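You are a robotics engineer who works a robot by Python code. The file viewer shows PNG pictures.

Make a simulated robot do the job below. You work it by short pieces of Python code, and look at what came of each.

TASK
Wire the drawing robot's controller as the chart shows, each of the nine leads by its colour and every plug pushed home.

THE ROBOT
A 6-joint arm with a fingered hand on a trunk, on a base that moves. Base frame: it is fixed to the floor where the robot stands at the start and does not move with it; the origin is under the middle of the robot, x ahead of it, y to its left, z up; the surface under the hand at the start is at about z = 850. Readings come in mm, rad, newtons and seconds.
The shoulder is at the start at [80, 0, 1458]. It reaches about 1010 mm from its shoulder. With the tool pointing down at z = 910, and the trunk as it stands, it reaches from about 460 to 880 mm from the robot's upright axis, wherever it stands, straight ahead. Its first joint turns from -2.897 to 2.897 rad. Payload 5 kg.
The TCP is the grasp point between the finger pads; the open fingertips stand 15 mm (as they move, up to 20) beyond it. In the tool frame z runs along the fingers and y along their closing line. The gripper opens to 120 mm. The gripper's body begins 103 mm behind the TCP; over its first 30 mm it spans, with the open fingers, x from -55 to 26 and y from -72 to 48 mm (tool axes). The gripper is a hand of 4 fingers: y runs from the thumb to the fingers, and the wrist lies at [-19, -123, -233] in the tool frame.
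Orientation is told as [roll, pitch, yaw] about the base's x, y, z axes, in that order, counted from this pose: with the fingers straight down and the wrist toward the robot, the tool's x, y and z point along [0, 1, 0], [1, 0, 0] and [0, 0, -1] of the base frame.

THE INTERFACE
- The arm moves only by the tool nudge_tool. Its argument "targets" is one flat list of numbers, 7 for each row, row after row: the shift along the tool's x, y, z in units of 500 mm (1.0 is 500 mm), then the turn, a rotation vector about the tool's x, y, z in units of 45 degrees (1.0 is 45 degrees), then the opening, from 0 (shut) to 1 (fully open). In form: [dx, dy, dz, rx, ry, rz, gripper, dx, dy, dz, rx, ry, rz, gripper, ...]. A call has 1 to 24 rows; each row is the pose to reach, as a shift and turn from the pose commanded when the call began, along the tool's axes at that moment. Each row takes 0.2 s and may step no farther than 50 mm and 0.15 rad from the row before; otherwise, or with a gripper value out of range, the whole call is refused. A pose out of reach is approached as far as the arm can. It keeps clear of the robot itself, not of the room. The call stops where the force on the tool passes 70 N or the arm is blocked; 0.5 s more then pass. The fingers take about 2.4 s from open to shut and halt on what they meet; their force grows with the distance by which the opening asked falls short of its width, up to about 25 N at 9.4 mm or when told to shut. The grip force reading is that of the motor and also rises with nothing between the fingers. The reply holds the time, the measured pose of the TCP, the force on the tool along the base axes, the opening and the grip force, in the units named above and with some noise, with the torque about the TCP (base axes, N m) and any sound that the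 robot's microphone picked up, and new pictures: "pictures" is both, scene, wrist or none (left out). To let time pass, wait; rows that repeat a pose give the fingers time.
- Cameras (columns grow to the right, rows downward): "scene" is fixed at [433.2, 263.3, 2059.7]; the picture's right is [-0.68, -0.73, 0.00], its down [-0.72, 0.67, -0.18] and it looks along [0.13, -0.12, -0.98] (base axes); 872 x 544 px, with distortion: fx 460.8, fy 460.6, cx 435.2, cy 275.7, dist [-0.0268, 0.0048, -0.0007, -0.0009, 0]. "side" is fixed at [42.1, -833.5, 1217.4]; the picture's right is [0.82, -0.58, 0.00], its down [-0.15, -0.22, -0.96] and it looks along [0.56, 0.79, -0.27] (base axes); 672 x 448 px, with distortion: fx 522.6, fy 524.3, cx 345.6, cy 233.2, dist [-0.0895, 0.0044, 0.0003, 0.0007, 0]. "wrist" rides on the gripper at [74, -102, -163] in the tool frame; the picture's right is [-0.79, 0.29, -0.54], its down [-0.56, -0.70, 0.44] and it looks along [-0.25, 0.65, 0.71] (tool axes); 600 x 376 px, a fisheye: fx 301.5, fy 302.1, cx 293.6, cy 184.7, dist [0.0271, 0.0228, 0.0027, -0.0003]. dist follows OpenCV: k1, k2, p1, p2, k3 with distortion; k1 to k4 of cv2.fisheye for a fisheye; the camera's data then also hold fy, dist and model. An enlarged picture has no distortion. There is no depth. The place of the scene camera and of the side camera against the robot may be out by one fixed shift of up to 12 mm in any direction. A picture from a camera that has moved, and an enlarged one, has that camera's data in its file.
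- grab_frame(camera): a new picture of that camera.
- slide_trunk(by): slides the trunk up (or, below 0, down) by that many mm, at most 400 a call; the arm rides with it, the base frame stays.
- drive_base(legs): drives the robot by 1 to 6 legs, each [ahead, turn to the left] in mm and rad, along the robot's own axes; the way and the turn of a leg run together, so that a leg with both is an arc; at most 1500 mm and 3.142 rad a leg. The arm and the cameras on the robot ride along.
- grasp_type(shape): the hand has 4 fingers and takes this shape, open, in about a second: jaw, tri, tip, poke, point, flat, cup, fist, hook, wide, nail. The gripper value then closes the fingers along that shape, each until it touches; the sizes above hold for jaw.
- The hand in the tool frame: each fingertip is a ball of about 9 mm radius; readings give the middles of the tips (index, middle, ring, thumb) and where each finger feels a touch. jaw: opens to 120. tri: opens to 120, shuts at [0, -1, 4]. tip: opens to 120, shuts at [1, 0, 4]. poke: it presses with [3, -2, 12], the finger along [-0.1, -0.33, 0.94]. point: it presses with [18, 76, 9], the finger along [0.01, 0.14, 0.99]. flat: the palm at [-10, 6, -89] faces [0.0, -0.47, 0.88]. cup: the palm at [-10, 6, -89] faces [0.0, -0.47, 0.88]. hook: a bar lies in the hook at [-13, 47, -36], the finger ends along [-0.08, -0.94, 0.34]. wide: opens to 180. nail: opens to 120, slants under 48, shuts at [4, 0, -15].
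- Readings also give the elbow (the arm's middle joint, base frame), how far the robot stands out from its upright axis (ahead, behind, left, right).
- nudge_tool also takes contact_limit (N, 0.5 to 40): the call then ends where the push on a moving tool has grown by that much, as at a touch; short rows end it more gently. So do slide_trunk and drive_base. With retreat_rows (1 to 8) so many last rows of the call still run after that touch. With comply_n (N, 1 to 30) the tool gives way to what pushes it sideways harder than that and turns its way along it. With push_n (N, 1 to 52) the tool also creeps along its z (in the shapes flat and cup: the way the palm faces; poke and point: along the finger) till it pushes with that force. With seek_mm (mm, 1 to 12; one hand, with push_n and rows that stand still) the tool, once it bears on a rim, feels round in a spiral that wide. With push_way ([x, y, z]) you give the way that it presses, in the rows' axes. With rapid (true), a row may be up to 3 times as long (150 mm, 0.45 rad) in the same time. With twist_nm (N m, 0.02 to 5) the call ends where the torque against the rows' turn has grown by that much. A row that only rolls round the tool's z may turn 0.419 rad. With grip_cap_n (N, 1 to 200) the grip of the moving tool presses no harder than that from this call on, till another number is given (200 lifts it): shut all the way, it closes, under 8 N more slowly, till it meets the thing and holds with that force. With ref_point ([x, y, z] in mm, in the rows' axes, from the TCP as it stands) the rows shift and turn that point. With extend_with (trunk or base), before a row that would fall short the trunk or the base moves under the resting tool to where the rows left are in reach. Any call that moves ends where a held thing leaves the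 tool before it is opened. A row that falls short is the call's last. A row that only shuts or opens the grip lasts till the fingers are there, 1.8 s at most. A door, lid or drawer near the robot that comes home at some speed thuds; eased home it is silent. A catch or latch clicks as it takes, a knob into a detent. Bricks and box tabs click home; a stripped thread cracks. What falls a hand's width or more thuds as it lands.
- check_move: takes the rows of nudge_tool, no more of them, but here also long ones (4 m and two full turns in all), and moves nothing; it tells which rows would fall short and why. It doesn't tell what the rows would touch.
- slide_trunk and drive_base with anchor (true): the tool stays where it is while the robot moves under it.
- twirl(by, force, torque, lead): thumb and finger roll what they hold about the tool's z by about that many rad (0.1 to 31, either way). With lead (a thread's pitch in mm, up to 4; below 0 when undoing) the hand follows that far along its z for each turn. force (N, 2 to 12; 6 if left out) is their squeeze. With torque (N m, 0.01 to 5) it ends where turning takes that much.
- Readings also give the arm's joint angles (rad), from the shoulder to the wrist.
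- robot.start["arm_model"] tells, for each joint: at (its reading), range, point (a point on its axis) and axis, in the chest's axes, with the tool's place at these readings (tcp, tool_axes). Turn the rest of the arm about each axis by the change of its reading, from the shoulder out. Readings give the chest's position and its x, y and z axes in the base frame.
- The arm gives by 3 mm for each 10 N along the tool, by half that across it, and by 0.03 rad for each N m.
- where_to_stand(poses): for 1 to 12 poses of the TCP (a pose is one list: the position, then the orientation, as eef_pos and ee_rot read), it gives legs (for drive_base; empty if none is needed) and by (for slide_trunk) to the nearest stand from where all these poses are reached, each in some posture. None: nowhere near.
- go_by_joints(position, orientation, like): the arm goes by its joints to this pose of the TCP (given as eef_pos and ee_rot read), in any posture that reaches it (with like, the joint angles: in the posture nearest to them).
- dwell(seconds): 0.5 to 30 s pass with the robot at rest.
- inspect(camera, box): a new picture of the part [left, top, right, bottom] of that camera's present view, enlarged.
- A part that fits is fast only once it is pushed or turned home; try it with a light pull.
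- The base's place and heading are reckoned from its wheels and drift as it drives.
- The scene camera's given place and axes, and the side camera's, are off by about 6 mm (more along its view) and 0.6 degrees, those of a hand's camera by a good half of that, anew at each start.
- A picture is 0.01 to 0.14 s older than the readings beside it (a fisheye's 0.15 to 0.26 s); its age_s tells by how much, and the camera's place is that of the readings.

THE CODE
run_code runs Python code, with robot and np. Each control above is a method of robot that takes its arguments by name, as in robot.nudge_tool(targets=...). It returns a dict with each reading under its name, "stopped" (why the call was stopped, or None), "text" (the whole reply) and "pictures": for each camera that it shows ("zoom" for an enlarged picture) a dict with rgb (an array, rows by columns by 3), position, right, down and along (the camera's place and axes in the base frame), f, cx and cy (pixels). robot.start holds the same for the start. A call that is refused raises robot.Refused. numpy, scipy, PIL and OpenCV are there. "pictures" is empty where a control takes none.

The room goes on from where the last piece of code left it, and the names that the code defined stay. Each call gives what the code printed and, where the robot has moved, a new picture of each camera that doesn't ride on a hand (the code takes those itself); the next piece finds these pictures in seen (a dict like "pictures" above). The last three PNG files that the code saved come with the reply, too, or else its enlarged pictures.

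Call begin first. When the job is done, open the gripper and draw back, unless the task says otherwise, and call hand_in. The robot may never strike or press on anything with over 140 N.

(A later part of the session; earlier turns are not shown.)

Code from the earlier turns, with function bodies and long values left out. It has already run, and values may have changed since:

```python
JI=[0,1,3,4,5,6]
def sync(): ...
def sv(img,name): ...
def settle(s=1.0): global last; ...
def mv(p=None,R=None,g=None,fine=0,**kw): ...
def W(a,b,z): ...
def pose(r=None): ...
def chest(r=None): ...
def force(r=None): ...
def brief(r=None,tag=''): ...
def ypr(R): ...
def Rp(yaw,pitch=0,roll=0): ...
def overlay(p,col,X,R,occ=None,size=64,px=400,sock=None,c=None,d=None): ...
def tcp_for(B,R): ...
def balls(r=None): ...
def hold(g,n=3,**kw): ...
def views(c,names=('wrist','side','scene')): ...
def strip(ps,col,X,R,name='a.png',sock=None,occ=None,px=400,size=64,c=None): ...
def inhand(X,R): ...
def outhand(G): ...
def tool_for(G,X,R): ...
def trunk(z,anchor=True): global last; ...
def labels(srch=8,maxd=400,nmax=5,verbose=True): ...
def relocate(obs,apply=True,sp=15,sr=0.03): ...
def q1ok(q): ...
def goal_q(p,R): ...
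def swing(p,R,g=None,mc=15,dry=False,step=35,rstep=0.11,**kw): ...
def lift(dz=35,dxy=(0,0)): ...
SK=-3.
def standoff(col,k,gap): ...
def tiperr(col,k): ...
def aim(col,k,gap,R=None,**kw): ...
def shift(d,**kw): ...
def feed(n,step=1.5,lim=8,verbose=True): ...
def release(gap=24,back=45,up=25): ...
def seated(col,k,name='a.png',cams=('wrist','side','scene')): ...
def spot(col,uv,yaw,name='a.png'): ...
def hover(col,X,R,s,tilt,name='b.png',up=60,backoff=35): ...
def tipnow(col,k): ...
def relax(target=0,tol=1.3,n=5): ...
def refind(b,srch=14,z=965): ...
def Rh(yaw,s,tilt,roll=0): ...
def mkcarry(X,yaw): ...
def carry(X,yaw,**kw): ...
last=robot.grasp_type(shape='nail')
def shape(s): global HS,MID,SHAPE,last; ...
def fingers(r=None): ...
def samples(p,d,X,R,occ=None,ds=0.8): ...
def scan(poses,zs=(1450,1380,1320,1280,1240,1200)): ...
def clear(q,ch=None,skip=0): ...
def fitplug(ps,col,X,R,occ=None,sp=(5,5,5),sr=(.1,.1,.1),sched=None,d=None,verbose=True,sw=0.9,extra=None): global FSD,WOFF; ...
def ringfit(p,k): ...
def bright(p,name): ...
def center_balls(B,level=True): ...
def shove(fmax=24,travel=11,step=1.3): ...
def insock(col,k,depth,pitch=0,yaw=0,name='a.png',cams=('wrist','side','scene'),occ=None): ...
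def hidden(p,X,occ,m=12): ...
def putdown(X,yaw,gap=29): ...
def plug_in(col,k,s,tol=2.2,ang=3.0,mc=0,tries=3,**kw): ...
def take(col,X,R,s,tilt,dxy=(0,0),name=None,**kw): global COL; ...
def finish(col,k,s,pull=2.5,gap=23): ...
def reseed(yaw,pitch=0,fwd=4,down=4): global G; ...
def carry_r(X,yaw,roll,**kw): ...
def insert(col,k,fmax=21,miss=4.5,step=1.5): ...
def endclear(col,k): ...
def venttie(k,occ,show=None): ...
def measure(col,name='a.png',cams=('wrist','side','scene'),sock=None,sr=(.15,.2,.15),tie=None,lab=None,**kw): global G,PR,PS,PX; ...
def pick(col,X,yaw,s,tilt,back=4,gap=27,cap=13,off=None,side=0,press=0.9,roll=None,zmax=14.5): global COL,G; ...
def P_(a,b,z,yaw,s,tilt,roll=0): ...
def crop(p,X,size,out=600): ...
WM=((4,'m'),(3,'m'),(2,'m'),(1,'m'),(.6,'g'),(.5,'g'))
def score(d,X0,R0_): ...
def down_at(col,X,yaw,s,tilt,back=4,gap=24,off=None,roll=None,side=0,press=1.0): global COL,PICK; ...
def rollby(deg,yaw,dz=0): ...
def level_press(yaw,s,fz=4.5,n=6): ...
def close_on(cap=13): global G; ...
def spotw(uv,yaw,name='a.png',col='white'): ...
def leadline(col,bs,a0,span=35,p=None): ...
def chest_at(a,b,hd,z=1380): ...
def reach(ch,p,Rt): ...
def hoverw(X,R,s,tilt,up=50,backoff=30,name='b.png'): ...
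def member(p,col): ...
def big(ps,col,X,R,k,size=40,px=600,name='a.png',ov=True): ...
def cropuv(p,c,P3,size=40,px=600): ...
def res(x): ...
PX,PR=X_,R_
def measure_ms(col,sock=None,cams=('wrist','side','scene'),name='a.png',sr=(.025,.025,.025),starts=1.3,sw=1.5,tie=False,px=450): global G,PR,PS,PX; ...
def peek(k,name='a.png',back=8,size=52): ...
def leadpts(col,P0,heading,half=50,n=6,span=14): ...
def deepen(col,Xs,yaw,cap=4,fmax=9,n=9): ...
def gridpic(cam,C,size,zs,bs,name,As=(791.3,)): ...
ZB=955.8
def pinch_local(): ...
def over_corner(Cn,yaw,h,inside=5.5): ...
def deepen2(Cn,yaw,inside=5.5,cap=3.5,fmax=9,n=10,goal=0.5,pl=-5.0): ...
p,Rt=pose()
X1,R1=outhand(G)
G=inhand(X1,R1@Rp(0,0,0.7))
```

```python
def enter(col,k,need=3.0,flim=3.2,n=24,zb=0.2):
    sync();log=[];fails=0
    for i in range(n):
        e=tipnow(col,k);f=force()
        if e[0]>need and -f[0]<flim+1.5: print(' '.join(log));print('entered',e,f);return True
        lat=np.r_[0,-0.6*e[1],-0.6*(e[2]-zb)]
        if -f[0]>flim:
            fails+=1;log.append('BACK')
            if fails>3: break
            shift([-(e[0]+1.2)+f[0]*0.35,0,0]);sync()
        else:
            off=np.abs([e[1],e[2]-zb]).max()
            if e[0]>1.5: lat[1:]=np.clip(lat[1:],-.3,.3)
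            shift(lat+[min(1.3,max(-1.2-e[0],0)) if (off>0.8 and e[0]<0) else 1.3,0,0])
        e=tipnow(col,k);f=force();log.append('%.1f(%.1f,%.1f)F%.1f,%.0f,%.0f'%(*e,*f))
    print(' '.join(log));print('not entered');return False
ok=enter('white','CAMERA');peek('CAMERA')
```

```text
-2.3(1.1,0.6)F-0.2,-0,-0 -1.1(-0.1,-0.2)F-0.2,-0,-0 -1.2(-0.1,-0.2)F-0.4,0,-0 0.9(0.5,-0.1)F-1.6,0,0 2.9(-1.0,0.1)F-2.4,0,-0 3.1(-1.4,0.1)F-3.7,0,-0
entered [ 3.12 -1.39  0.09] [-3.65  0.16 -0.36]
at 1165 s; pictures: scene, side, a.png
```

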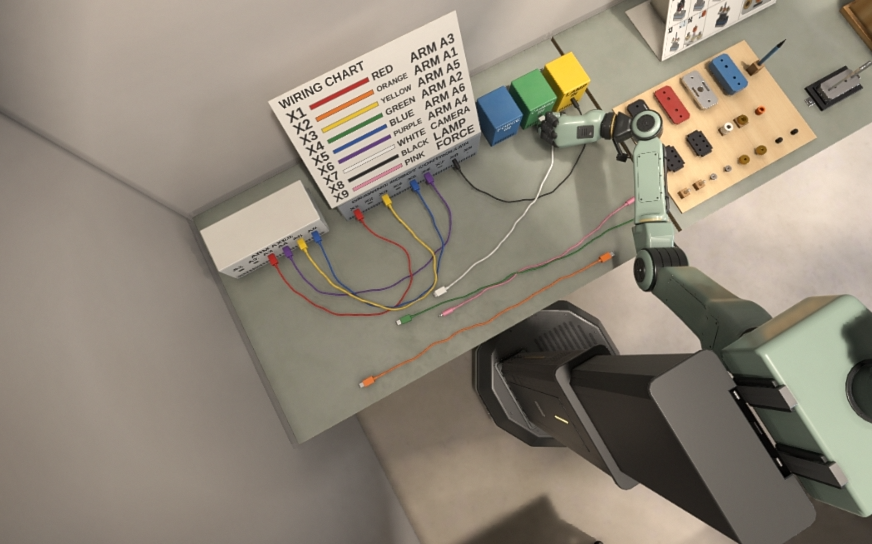

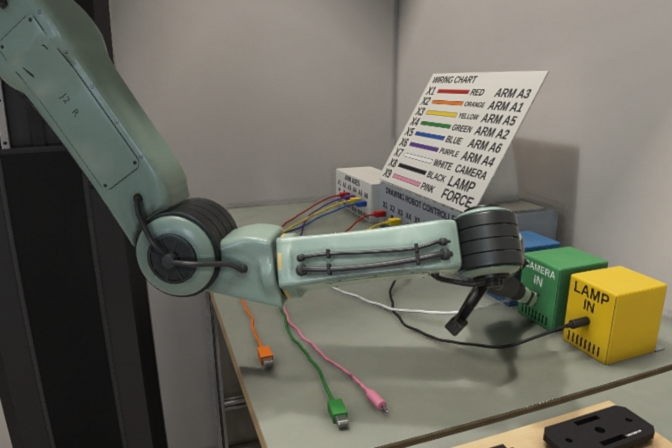

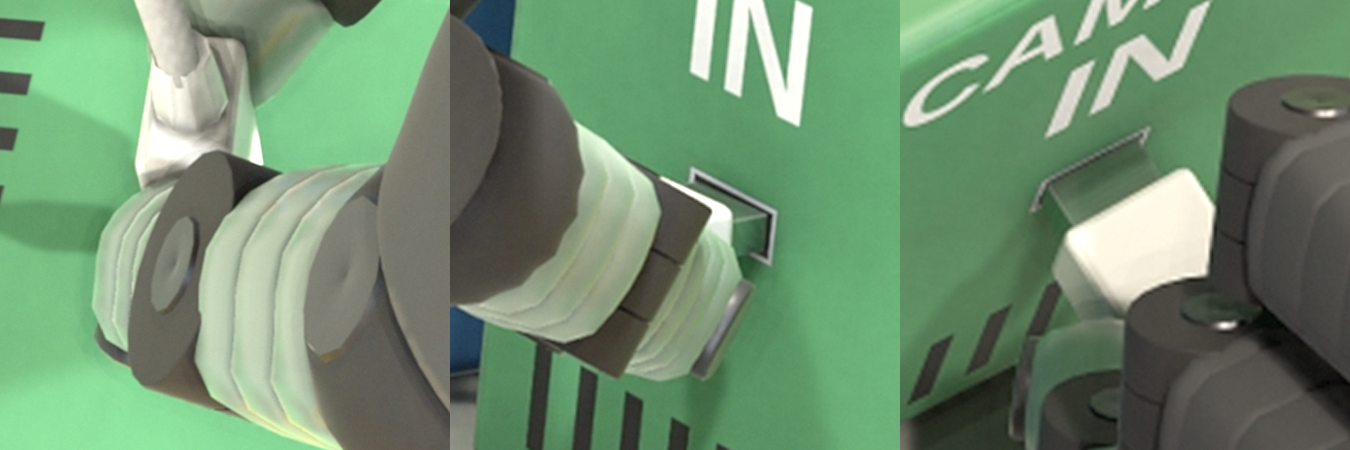

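```python
ok=shove(fmax=15,travel=10,step=1.2);brief();peek('CAMERA')
```

```text
>> heard: snap
0.7 F-4,1,-1 | 1.0 F-5,1,-1 | 1.9 F-6,0,0 | 2.1 F-7,1,-0 | 2.6 F-10,-0,0 | 2.4 F-10,0,-0 | 3.6 F-12,1,0 | 4.2 F-13,1,1 | 6.0 F-10,0,1
snap [[1.6, 9.2, 4.1], None, None, [0.6, -6.8, 4.3]]
  after 6.469912968663834 [-10.25   0.35  -0.44]
 t=1172 p [ 769.64 -200.61  905.1 ] F [-10.25   0.35  -0.44] gap 7.7 gf 25.2 q [-1.1   0.47  1.25  1.1  -1.33 -2.3 ]
at 1172 s; pictures: scene, side, a.png
```

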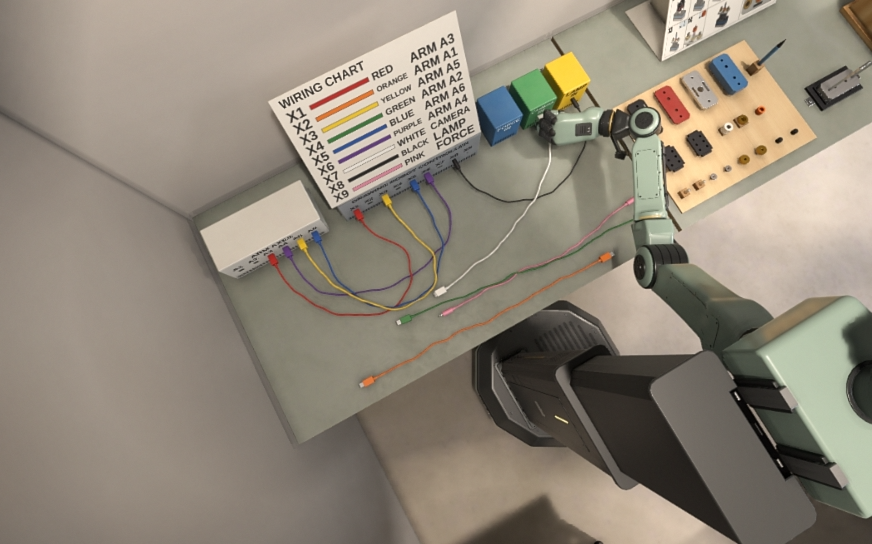

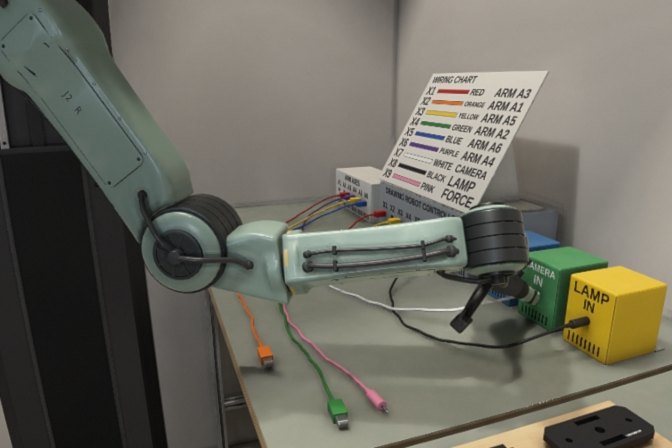

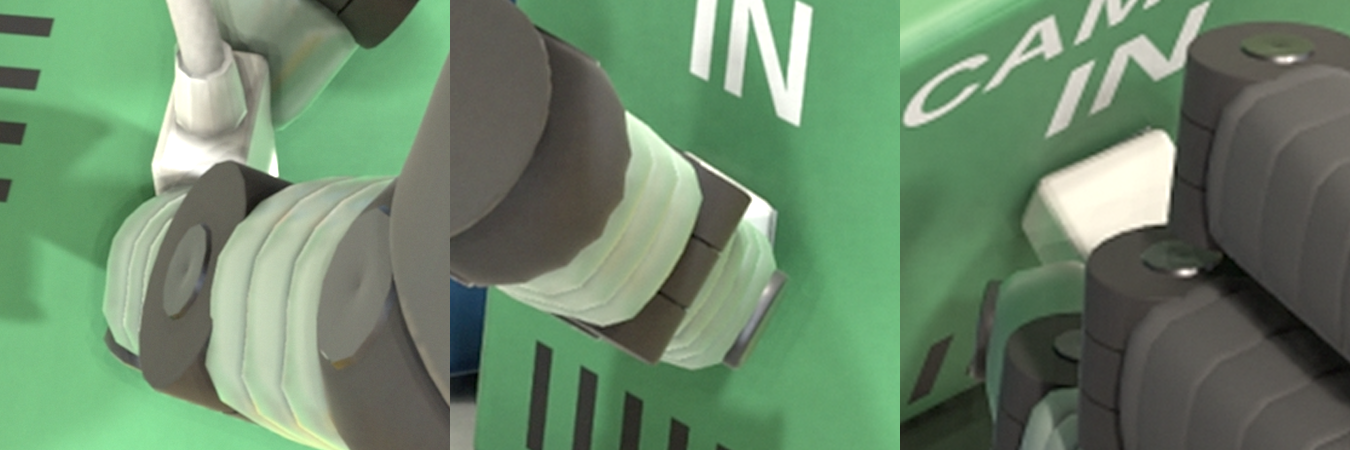

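```python
shift([1.2,0,0]);print(force(),pose()[0]);shift([0.8,0,0]);print(force(),pose()[0])
relax();relax(2.5,1.0);relax(0,1.5);release(24)
p,Rt=pose();swing(p+[-55,0,40],Rh(0,-1,42),mc=0);settle(.5)
def seatedw(k,name='b.png'):
    X=standoff('white',k,-9);ps=views(X);occ=fingers();out=[]
    for da in (0,-1.5,-3):
        pp=[dict(p) for p in ps];X2,R2=fitplug(pp,'white',X+[da,0,0],np.eye(3),occ,sp=(3,.4,.4),sr=(.03,.03,.03),sched=((1.5,'g'),(1,'g'),(.8,'g'),(.6,'g')),sw=1.5);out.append((X2,R2,pp))
    X2,R2,pp=out[0];print('SEAT',[o[0]-X for o in out]);c=X+[6,0,0]
    sv(np.vstack([np.hstack([overlay(p,'white',None,R2,None,size=52,px=450,c=c) for p in pp]),np.hstack([overlay(p,'white',X2,R2,occ,size=52,px=450,c=c,sock=k) for p in pp])]),name)
seatedw('CAMERA')
```

```text
[-12.28   0.81  -0.09] [ 770.79 -199.88  905.2 ]
[-13.14  -0.47   0.11] [ 771.23 -199.97  905.5 ]
   relax 0 [ 770.16 -200.99  903.5 ] [-0.74  0.7  -0.21]
   relax 2.5 [ 768.25 -201.2   904.5 ] [ 2.39  0.81 -0.37]
   relax 0 [ 769.92 -200.12  904.1 ] [ 0.57 -1.18  0.29]
 t=1180 p [ 770.05 -200.19  904.3 ] F [-0.22  0.16  0.06] gap 22.3 gf 0.1 q [-1.1   0.46  1.26  1.1  -1.33 -2.3 ] 
swing 3 ((76.1, 'small', 1), 1, 0) to q [-1.06  0.38  1.73  0.92 -1.72 -2.  ]
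fit white [ 777.17 -198.39  900.66] ypr [-0.88 -0.38  0.57] n [84, 81, 97] mad 0.09 sd [0.11 0.06 0.06] [0.6 0.3 0.3] woff [ 0.18  0.76 -0.84] 
fit white [ 777.15 -198.4   900.64] ypr [-0.72 -1.09  0.71] n [84, 82, 96] mad 0.12 sd [0.12 0.07 0.07] [0.6 0.3 0.3] woff [ 0.31  0.87 -1.01] 
fit white [ 774.68 -198.38  900.68] ypr [-0.19 -1.57  0.59] n [81, 80, 84] mad 0.12 sd [0.16 0.08 0.08] [0.6 0.3 0.3] woff [ 1.41  0.35 -0.36] 
SEAT [array([-0.13,  0.52, -0.24]), array([-0.15,  0.51, -0.26]), array([-2.62,  0.53, -0.22])]
at 1183 s; pictures: scene, side, b.png
```

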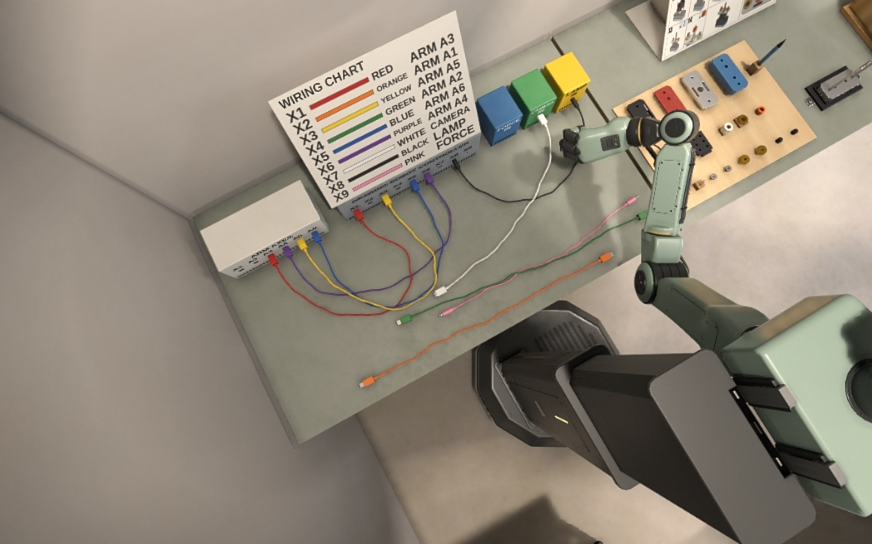

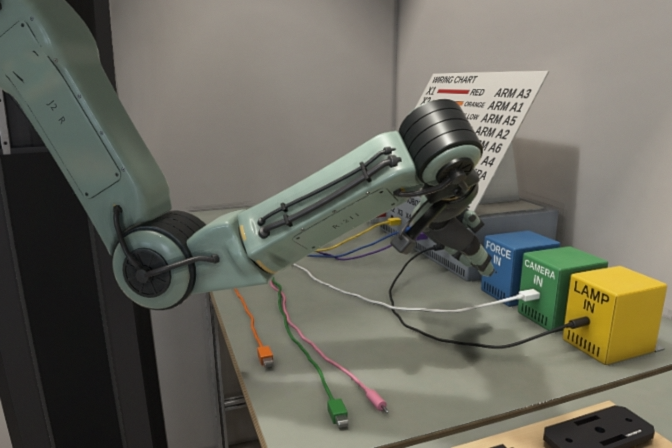

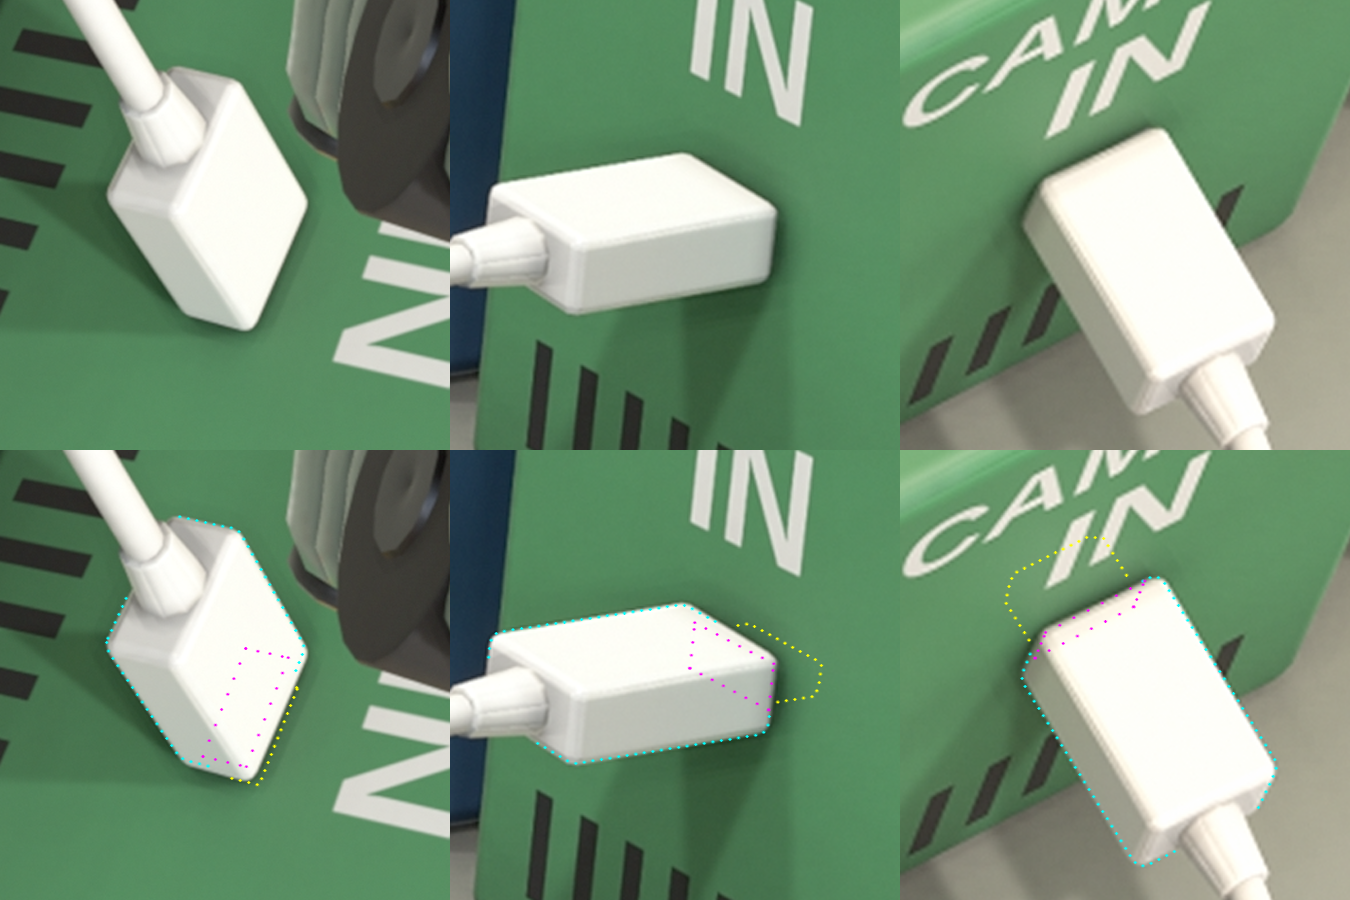

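```python
X,R=spotw((441,291),100)
shape('nail');brief()
yw=ypr(R)[0]
scan([P_(X[0],X[1],861,yw,1,25,0),P_(545,160,865,60,1,25,0)],zs=(1380,))
print(last['fingertips'])
```

```text
fit white [501.37 269.15 856.  ] ypr [90.3  -0.04 -0.26] n [116] mad 0.06 sd [0.06 0.11 0.05] [0.5 0.6 0.4] woff [0. 0. 0.] 
 t=1184 p [ 669.1  -201.19  967.3 ] F [-0.18  0.26 -0.2 ] gap 113.5 gf 0.0 q [-1.06  0.37  1.73  0.92 -1.72 -2.  ] 
1380 [-2.29  0.    1.91 -0.19 -1.17  0.92](4.1, 'table', 8) [-2.21 -0.03  1.95 -0.48 -1.32  1.34](8.1, 'table', 8)
[[-0.4, 67.7, 3.4], [-10.7, -3.9, -56.0], [-32.9, -8.1, -66.0], [-0.4, -70.3, 2.0]]
at 1184 s; pictures: scene, side, a.png
```

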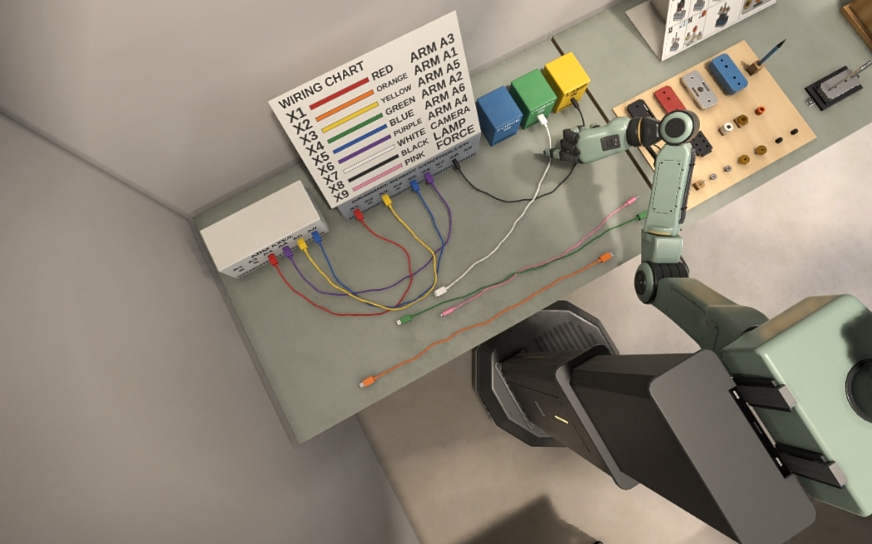

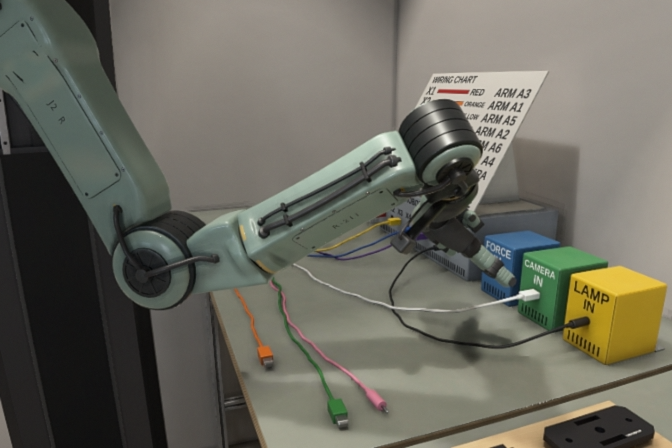

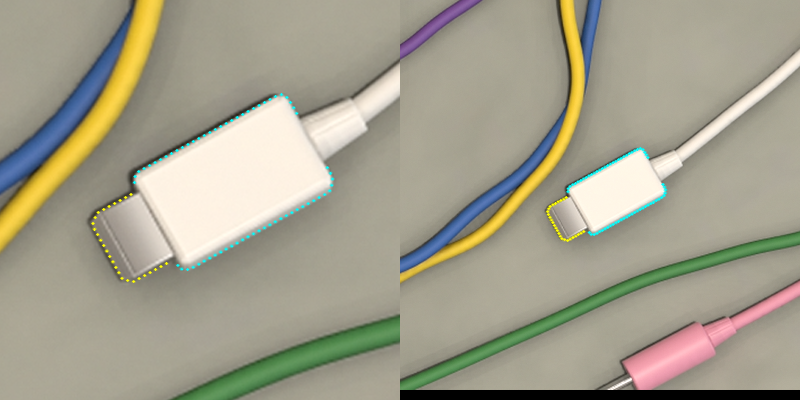

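```python
shape('tip');hold(29/120,1);hold(29/120,1)
cp,cR=chest()
for (da,db) in ((0,0),(0,-50)):
  for z in (1350,1380,1410,1440):
    ch=(np.r_[cp[0]+da,cp[1]+db,z],cR);o=[]
    for yw in (80,84,87,90):
        q=reach(ch,*P_(501.4,264,861,yw,-1,55,1.5));o.append('--' if q is None else '%d:%s'%(yw,q[JI]))
    print(db,z,*o)
```

```text
0 1350 80:[-1.85  0.33  1.45  1.15 -1.88 -2.64] 84:[-1.85  0.37  1.39  1.15 -1.93 -2.68] 87:[-1.86  0.4   1.34  1.14 -1.97 -2.72] 90:[-1.86  0.43  1.29  1.14 -2.   -2.76]
0 1380 80:[-1.85  0.33  1.37  1.13 -1.85 -2.72] 84:[-1.85  0.37  1.3   1.12 -1.9  -2.77] 87:[-1.86  0.4   1.25  1.11 -1.93 -2.81] 90:[-1.86  0.43  1.2   1.1  -1.97 -2.85]
0 1410 80:[-1.85  0.33  1.27  1.11 -1.81 -2.8 ] 84:[-1.85  0.37  1.21  1.1  -1.86 -2.85] 87:[-1.86  0.41  1.16  1.08 -1.89 -2.89] 90:[-1.86  0.44  1.1   1.07 -1.92 -2.94]
0 1440 80:[-1.85  0.34  1.17  1.09 -1.76 -2.89] 84:[-1.85  0.39  1.1   1.07 -1.81 -2.94] 87:[-1.86  0.42  1.04  1.06 -1.84 -2.98] --
-50 1350 80:[-1.94  0.37  1.38  1.14 -1.79 -2.62] 84:[-1.94  0.42  1.32  1.14 -1.84 -2.67] 87:[-1.94  0.45  1.27  1.13 -1.88 -2.71] 90:[-1.95  0.48  1.22  1.13 -1.92 -2.75]
-50 1380 80:[-1.94  0.37  1.3   1.12 -1.75 -2.7 ] 84:[-1.94  0.41  1.23  1.12 -1.81 -2.75] 87:[-1.94  0.45  1.18  1.11 -1.84 -2.79] 90:[-1.95  0.48  1.12  1.1  -1.88 -2.84]
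-50 1410 80:[-1.94  0.38  1.21  1.11 -1.72 -2.78] 84:[-1.94  0.42  1.13  1.1  -1.76 -2.84] 87:[-1.94  0.46  1.08  1.09 -1.8  -2.88] 90:[-1.95  0.5   1.01  1.08 -1.83 -2.93]
-50 1440 80:[-1.94  0.39  1.1   1.1  -1.67 -2.87] 84:[-1.94  0.44  1.02  1.08 -1.72 -2.93] 87:[-1.94  0.48  0.95  1.07 -1.75 -2.97] --
at 1188 s; pictures: scene, side
```

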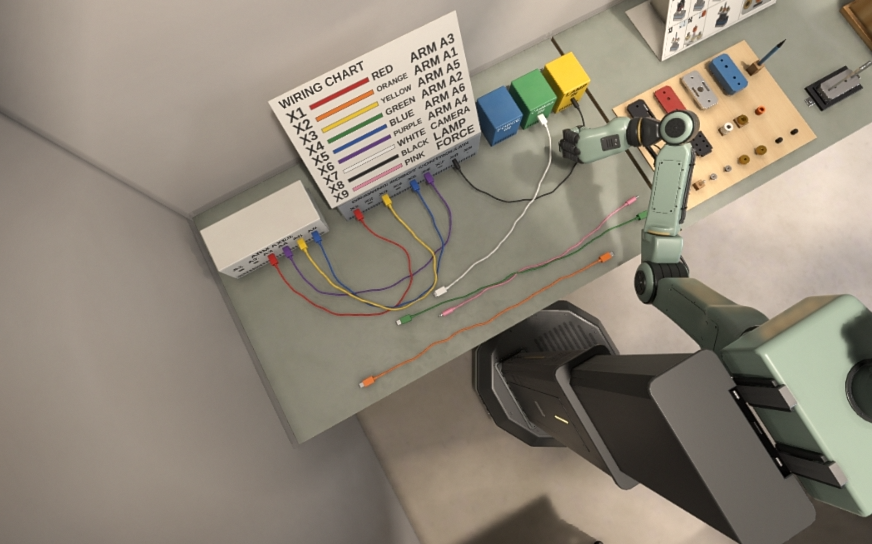

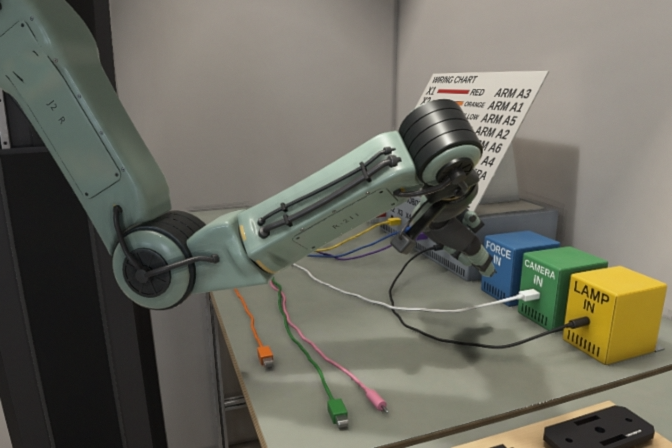

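```python
trunk(1410)
Rt=Rh(30,-1,52);swing(W(600,60,960),Rt,29/120)
Rt=Rh(78+SK,-1,54,1.5);swing(tcp_for(X-Rp(90)[:,0]*25+[0,0,42],Rt),Rt,29/120);settle(.8);brief()
ps=views(X);occ=fingers();X,R=fitplug(ps,'white',X,R,occ,sp=(.5,.5,.3),sr=(.02,.02,.03),sw=2.0,sched=WM);strip(ps,'white',X,R,'b.png',occ=occ)
```

```text
trunk 1408.3 tcp [ 669.27 -201.04  967.3 ] 
swing 9 ((93.6, 'table', 1), 1, 0) to q [-1.45  0.15  1.86  1.04 -1.65 -2.25]
swing 8 ((35.7, 'table', 0), 1, 0) to q [-1.81  0.3   1.45  1.13 -1.88 -2.67]
 t=1194 p [501.4  240.56 902.8 ] F [-0.05 -0.14 -0.08] gap 29.5 gf 0.0 q [-1.81  0.3   1.45  1.13 -1.88 -2.67] 
fit white [501.37 269.1  855.92] ypr [90.01 -0.62 -0.65] n [60, 51, 116] mad 0.06 sd [0.06 0.1  0.12] [0.6 0.4 0.2] woff [ 1.88  0.86 -0.75]
at 1194 s; pictures: scene, side, b.png
```

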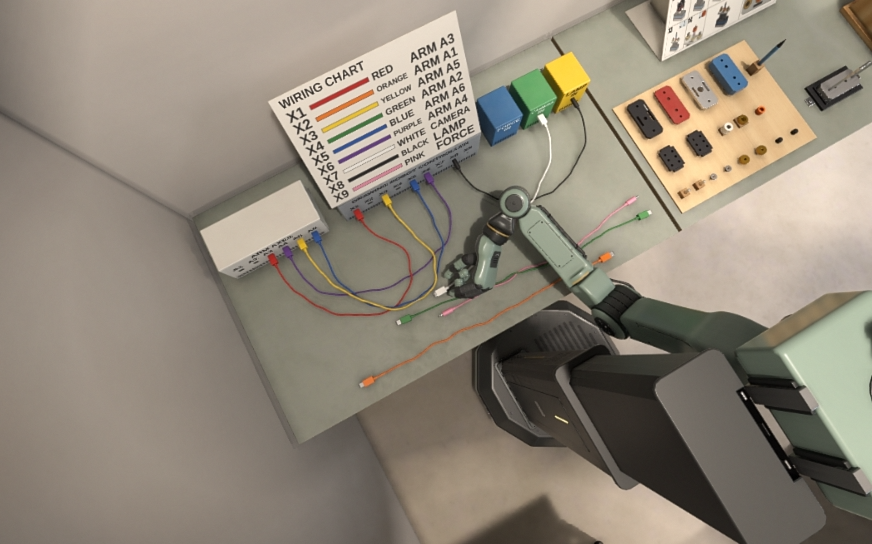

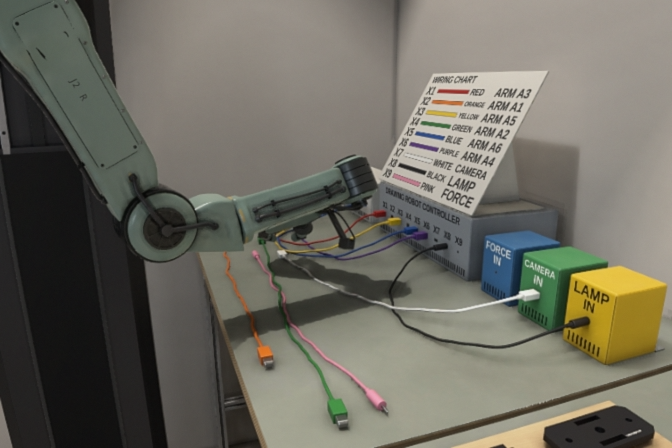

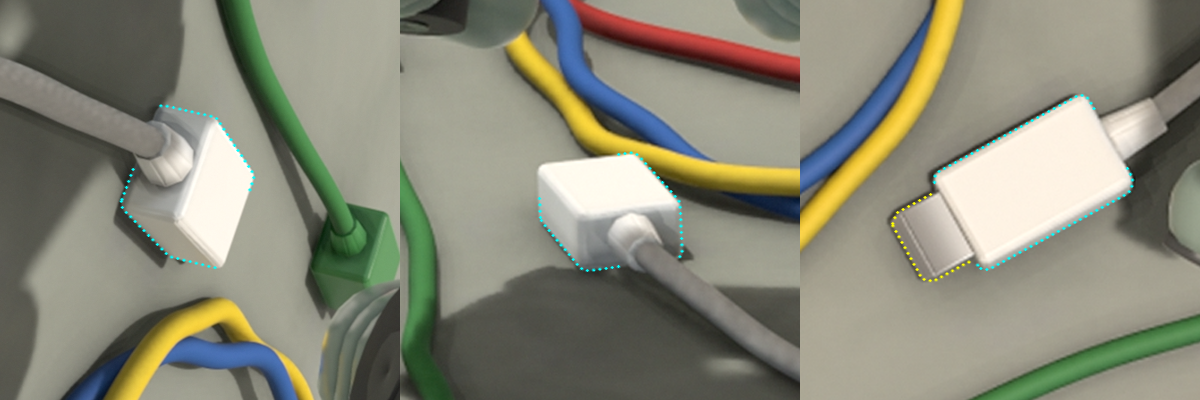

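```python
yw=88.5
down_at('white',X,yw,-1,55,back=5.5,gap=23,off=[0.5,0.3,0],roll=1.5,press=0.6);brief()
ps=views(X);sv(np.hstack([overlay(p,'white',X,R,px=500,size=72) for p in ps]),'a.png')
```

```text
>> stopped in row 7: the force on the tool changed by as much as was asked; the commanded pose now lies on the row's line, as far along as the tool got
down [479.99 265.51 857.82] [522.58 261.66 859.2 ] want [501.72 263.9 ] [0.01 0.72 3.27] [[4.9, 22.8, 16.1], None, None, [2.4, -26.0, 15.0]]
 t=1201 p [501.06 260.28 861.1 ] F [0.01 0.72 3.27] gap 24.4 gf 0.0 q [-1.85  0.43  1.12  1.08 -1.91 -2.92]
at 1201 s; pictures: scene, side, a.png
```

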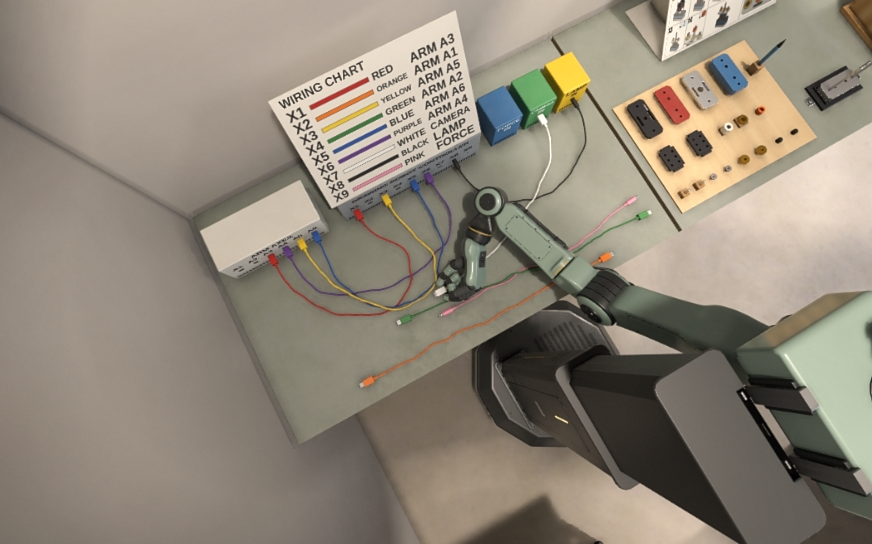

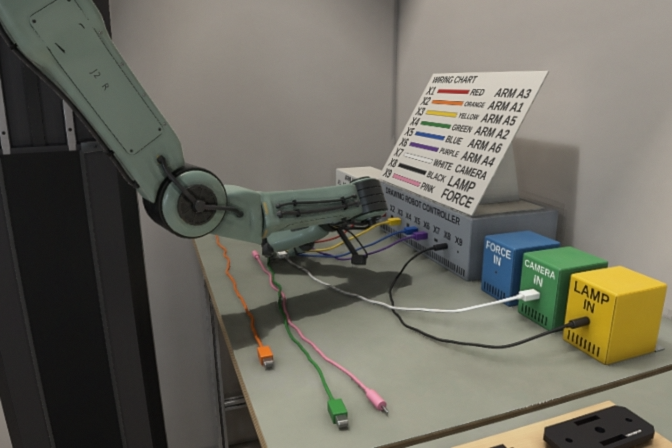

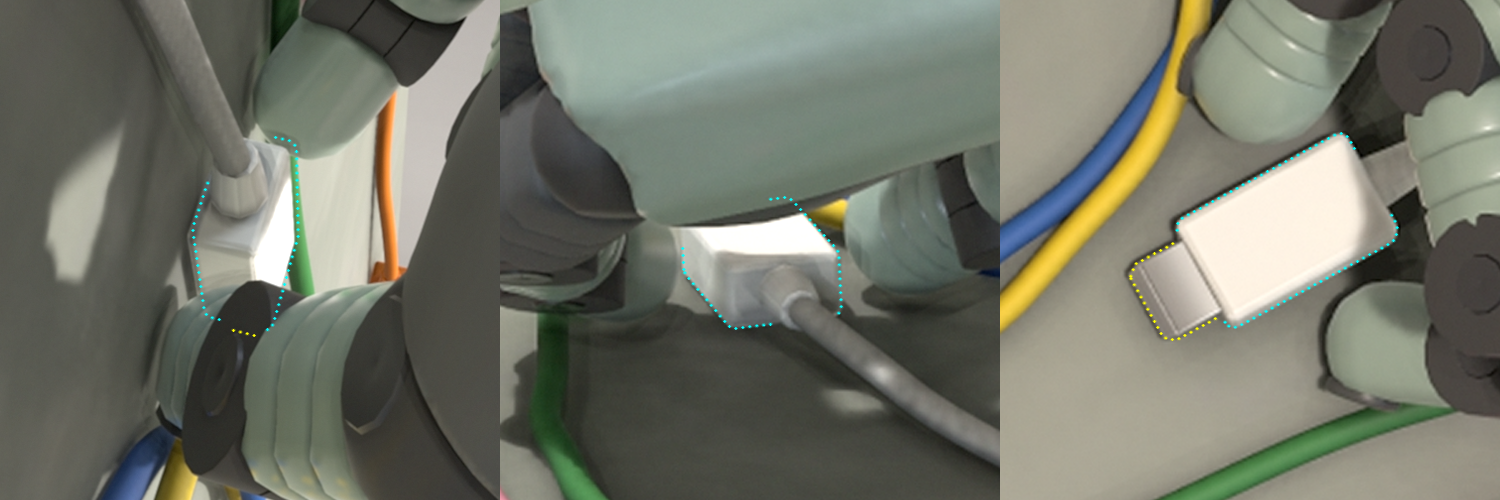

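```python
level_press(yw,-1,fz=5.5)
close_on(12)
p,Rt=pose();mv(p+[0,-3,12],Rt,step=3,mc=-20);settle(1.0);brief();print(last.get('touch'))
assert last['finger_gap']>5
measure('white',sched=WM[1:],name='a.png',sr=(.06,.05,.05));print([PR.T@(b-PX) for b in balls()])
for C,yy in (((791.3,-133.8),45),((791.3,-133.8),35),((791.3,-158.9),-45)):
    scan([tool_for(G,over_corner(C,yy,0),Rp(yy))],zs=(1410,1380,1340,1300))
```

```text
roll 0 [480.63 265.18 859.13] [523.59 261.7  859.03] [ 0.66 -0.13  4.46] [None, None, None, [3.9, -26.2, 16.2]]
  roll -1.5 [481.34 265.06 859.16] [523.55 262.29 859.78] [ 0.95 -0.51  4.34] [[5.2, 23.0, 16.1], None, None, [5.5, -26.5, 16.3]]
  roll 0 [481.55 264.48 859.41] [517.15 260.24 860.83] [0.08 0.47 6.43] [[3.3, 21.2, 15.1], None, None, [2.5, -6.5, 0.6]]
shut [482.12 264.04 859.21] [512.98 260.83 860.6 ] gap 12.1 11.5 [-2.2  -0.13  8.  ] [[3.3, 14.9, 10.3], None, None, [0.8, -6.2, 2.3]]
 t=1208 p [500.24 256.84 871.  ] F [-0.14 -0.02 -0.2 ] gap 13.3 gf 5.5 q [-1.85  0.41  1.19  1.07 -1.93 -2.9 ] 
[[1.4, 10.2, 5.2], None, None, [1.3, -8.2, 2.5]]
fit white [498.36 264.73 865.12] ypr [93.35 -0.08 -1.86] n [26, 27, 88] mad 0.07 sd [0.08 0.11 0.21] [0.9 0.6 0.4] woff [ 1.25  0.52 -1.11] 
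  moved in hand [-2.05  4.57  0.54] [-1.53 -0.26  4.96]  pinch at [-5.04 -1.96  2.06]
[array([-3.13, 13.96,  1.24]), array([ -6.95, -17.88,   2.89])]
1410 none
1380 [-1.18  0.94  0.57  1.09 -1.75 -2.87](34.9, 'small', 4)
1340 [-1.18  0.92  0.74  1.12 -1.82 -2.74](34.9, 'small', 4)
1300 [-1.18  0.92  0.84  1.15 -1.86 -2.64](34.9, 'small', 4)
1410 [-1.18  0.76  0.83  1.12 -1.64 -2.72](38.5, 'small', 9)
1380 [-1.18  0.76  0.93  1.12 -1.68 -2.64](38.5, 'small', 9)
1340 [-1.18  0.77  1.03  1.14 -1.72 -2.54](38.5, 'small', 9)
1300 [-1.18  0.79  1.11  1.15 -1.76 -2.44](38.5, 'small', 9)
1410 [-1.54  0.29  1.63 -0.15 -0.82 -0.98](21.5, 'small', 5)
1380 [-1.54  0.32  1.69 -0.14 -0.9  -1.  ](21.5, 'small', 5)
1340 [-1.54  0.35  1.76 -0.13 -1.   -1.02](21.5, 'small', 5)
1300 [-1.54  0.4   1.82 -0.12 -1.11 -1.03](21.5, 'small', 5)
at 1209 s; pictures: scene, side, a.png
```

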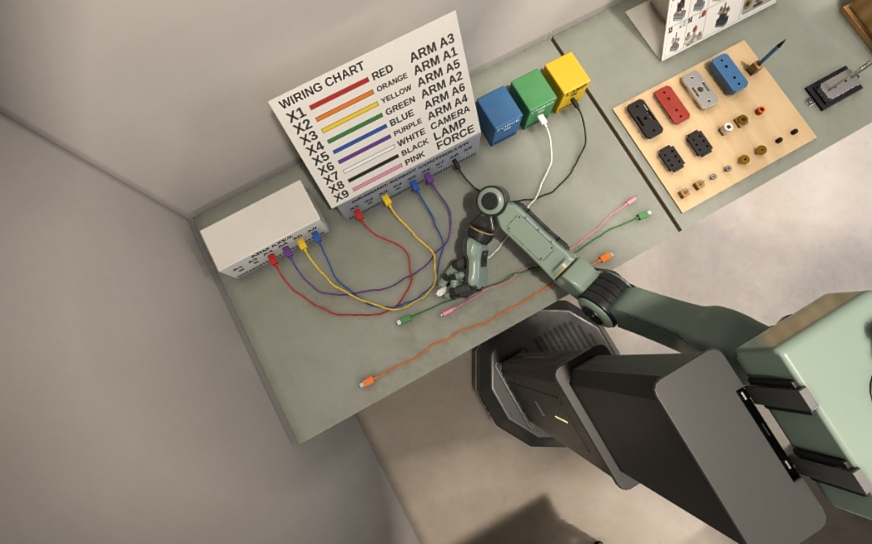

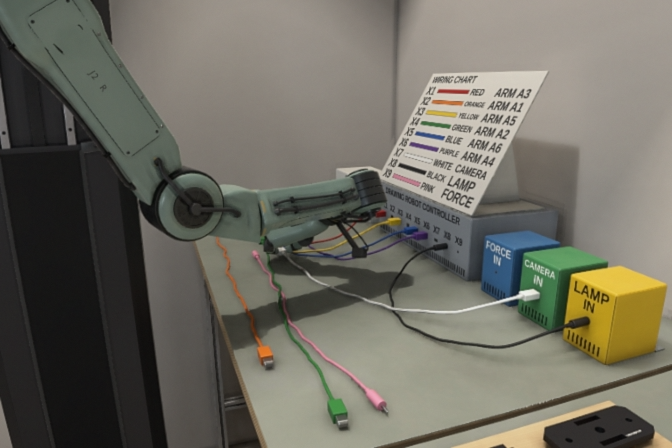

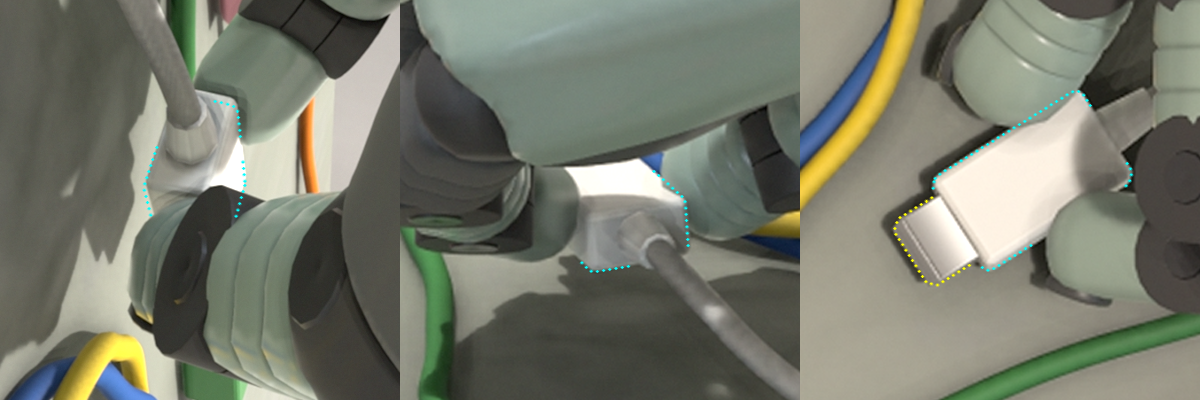

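```python
carry(W(520,215,880),82,mc=-20,step=10);carry(W(570,130,895),65,step=12);assert last['finger_gap']>5
trunk(1360);carry(W(640,30,925),50,step=12);assert last['finger_gap']>5
carry(W(720,-80,975),44,step=12);settle(.7)
measure_ms('white',sr=(.05,.04,.04));print([PR.T@(b-PX) for b in balls()])
```

```text
t=1210 p [519.43 205.9  885.4 ] F [ 0.5   0.45 -0.7 ] gap 13.3 gf 5.3 q [-1.73  0.32  1.35  1.13 -1.91 -2.76] 
 t=1212 p [569.74 122.87 904.5 ] F [ 0.55 -0.88  0.5 ] gap 13.3 gf 5.3 q [-1.54  0.28  1.48  1.15 -1.84 -2.64] 
trunk 1363.9 tcp [570.7  123.54 905.5 ] 
 t=1216 p [636.85  22.88 927.6 ] F [-0.55 -0.26 -0.1 ] gap 13.3 gf 5.4 q [-1.35  0.35  1.57  1.18 -1.85 -2.45] 
 t=1219 p [714.37 -84.82 984.6 ] F [ 0.49 -0.28 -0.6 ] gap 13.2 gf 5.1 q [-1.2   0.6   1.32  1.19 -1.9  -2.46] 
fit white [719.24 -78.02 977.27] [40.8   2.67 -1.46] score 108 woff [0.73 0.44 1.15] moved [ 0.21  0.01 -1.49] [-1.54 -2.82 -3.44] pinch [-4.66 -1.19  4.79]
[array([-3.67, 14.34,  4.85]), array([ -5.66, -16.73,   4.74])]
at 1220 s; pictures: scene, side, a.png
```

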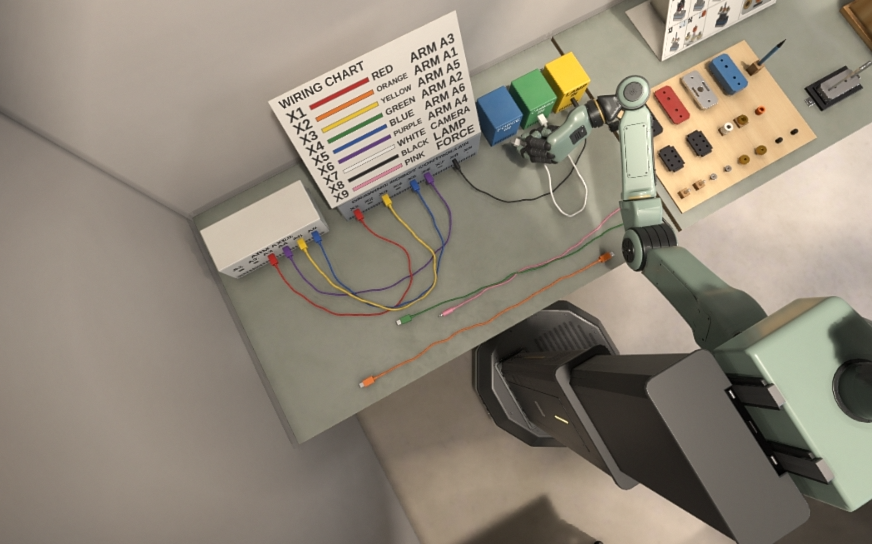

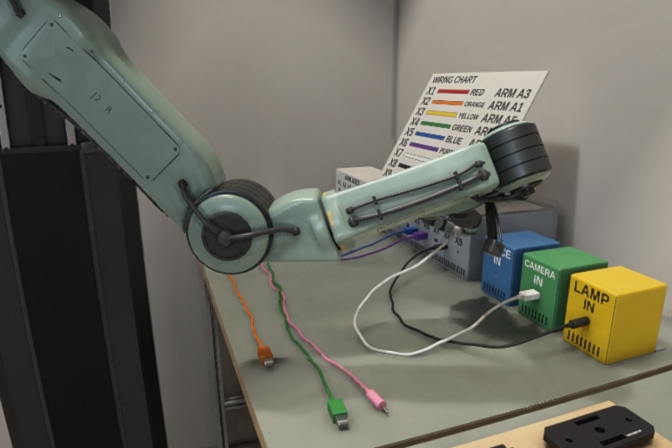

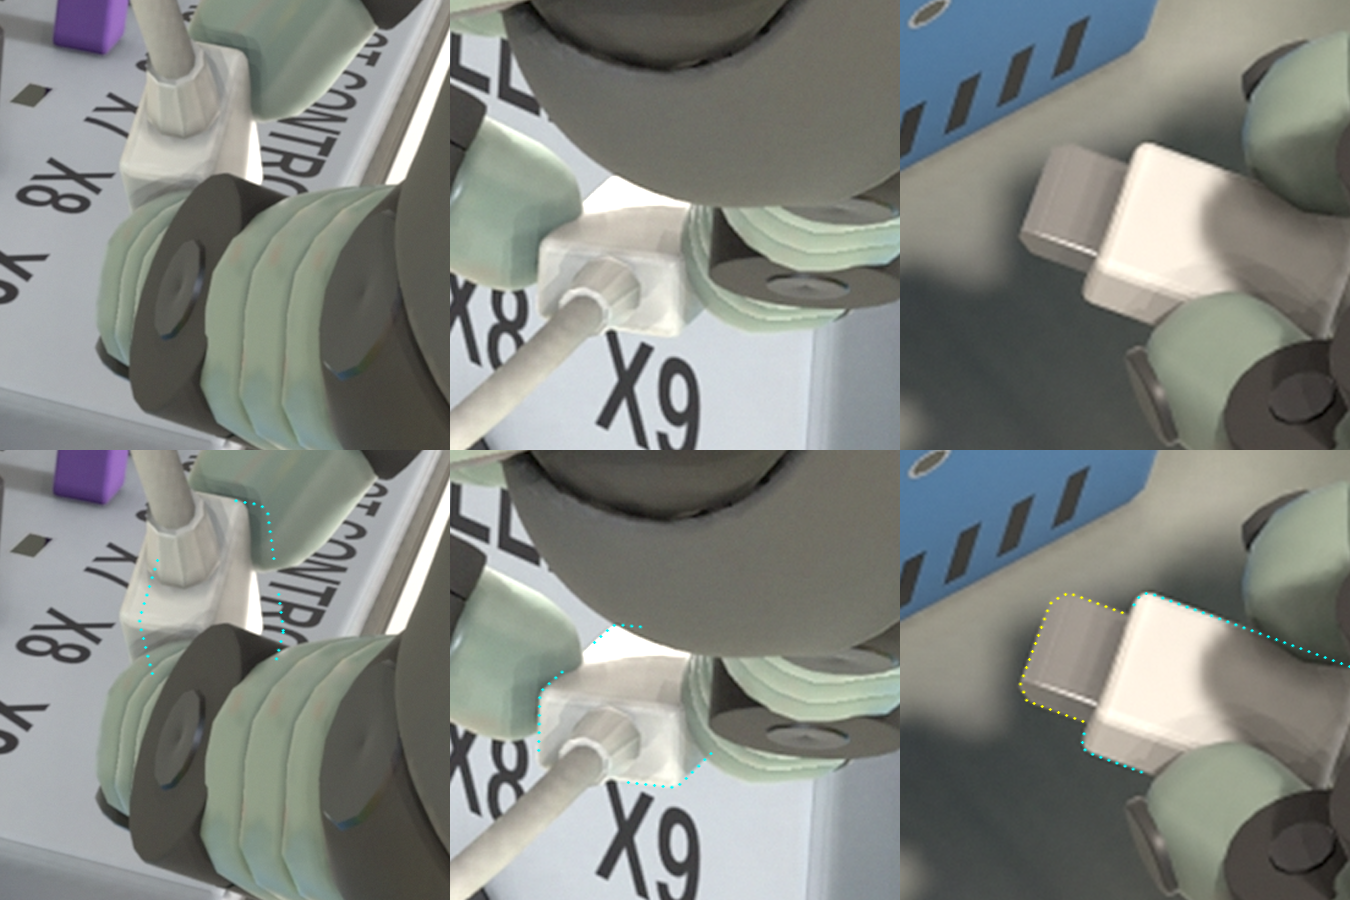

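```python
Cn=(791.3,-133.8)
carry(over_corner(Cn,43,14)-Rp(43)[:,0]*35,43,mc=-3,step=10);carry(over_corner(Cn,43,6),43,mc=-5,step=6);settle(.7);assert last['finger_gap']>5
measure_ms('white',sr=(.03,.03,.03),cams=('side','scene'));print([PR.T@(b-PX) for b in balls()])
```

```text
t=1223 p [ 767.87 -156.82  981.4 ] F [ 0.97 -0.15 -0.7 ] gap 13.5 gf 5.7 q [-1.14  0.9   0.75  1.1  -1.9  -2.73] 
 t=1224 p [ 795.72 -137.03  974.6 ] F [-0.36 -0.2   0.  ] gap 13.5 gf 5.3 q [-1.18  1.01  0.53  1.07 -1.8  -2.82] 
fit white [ 800.73 -129.59  968.24] [42.06  0.01 -0.29] score 100 woff [0. 0. 0.] moved [ 1.07 -0.28  1.36] [-0.37  0.12 -0.6 ] pinch [-6.22 -1.37  3.44]
[array([-4.85, 14.76,  3.3 ]), array([ -7.59, -17.51,   3.57])]
at 1225 s; pictures: scene, side, a.png
```

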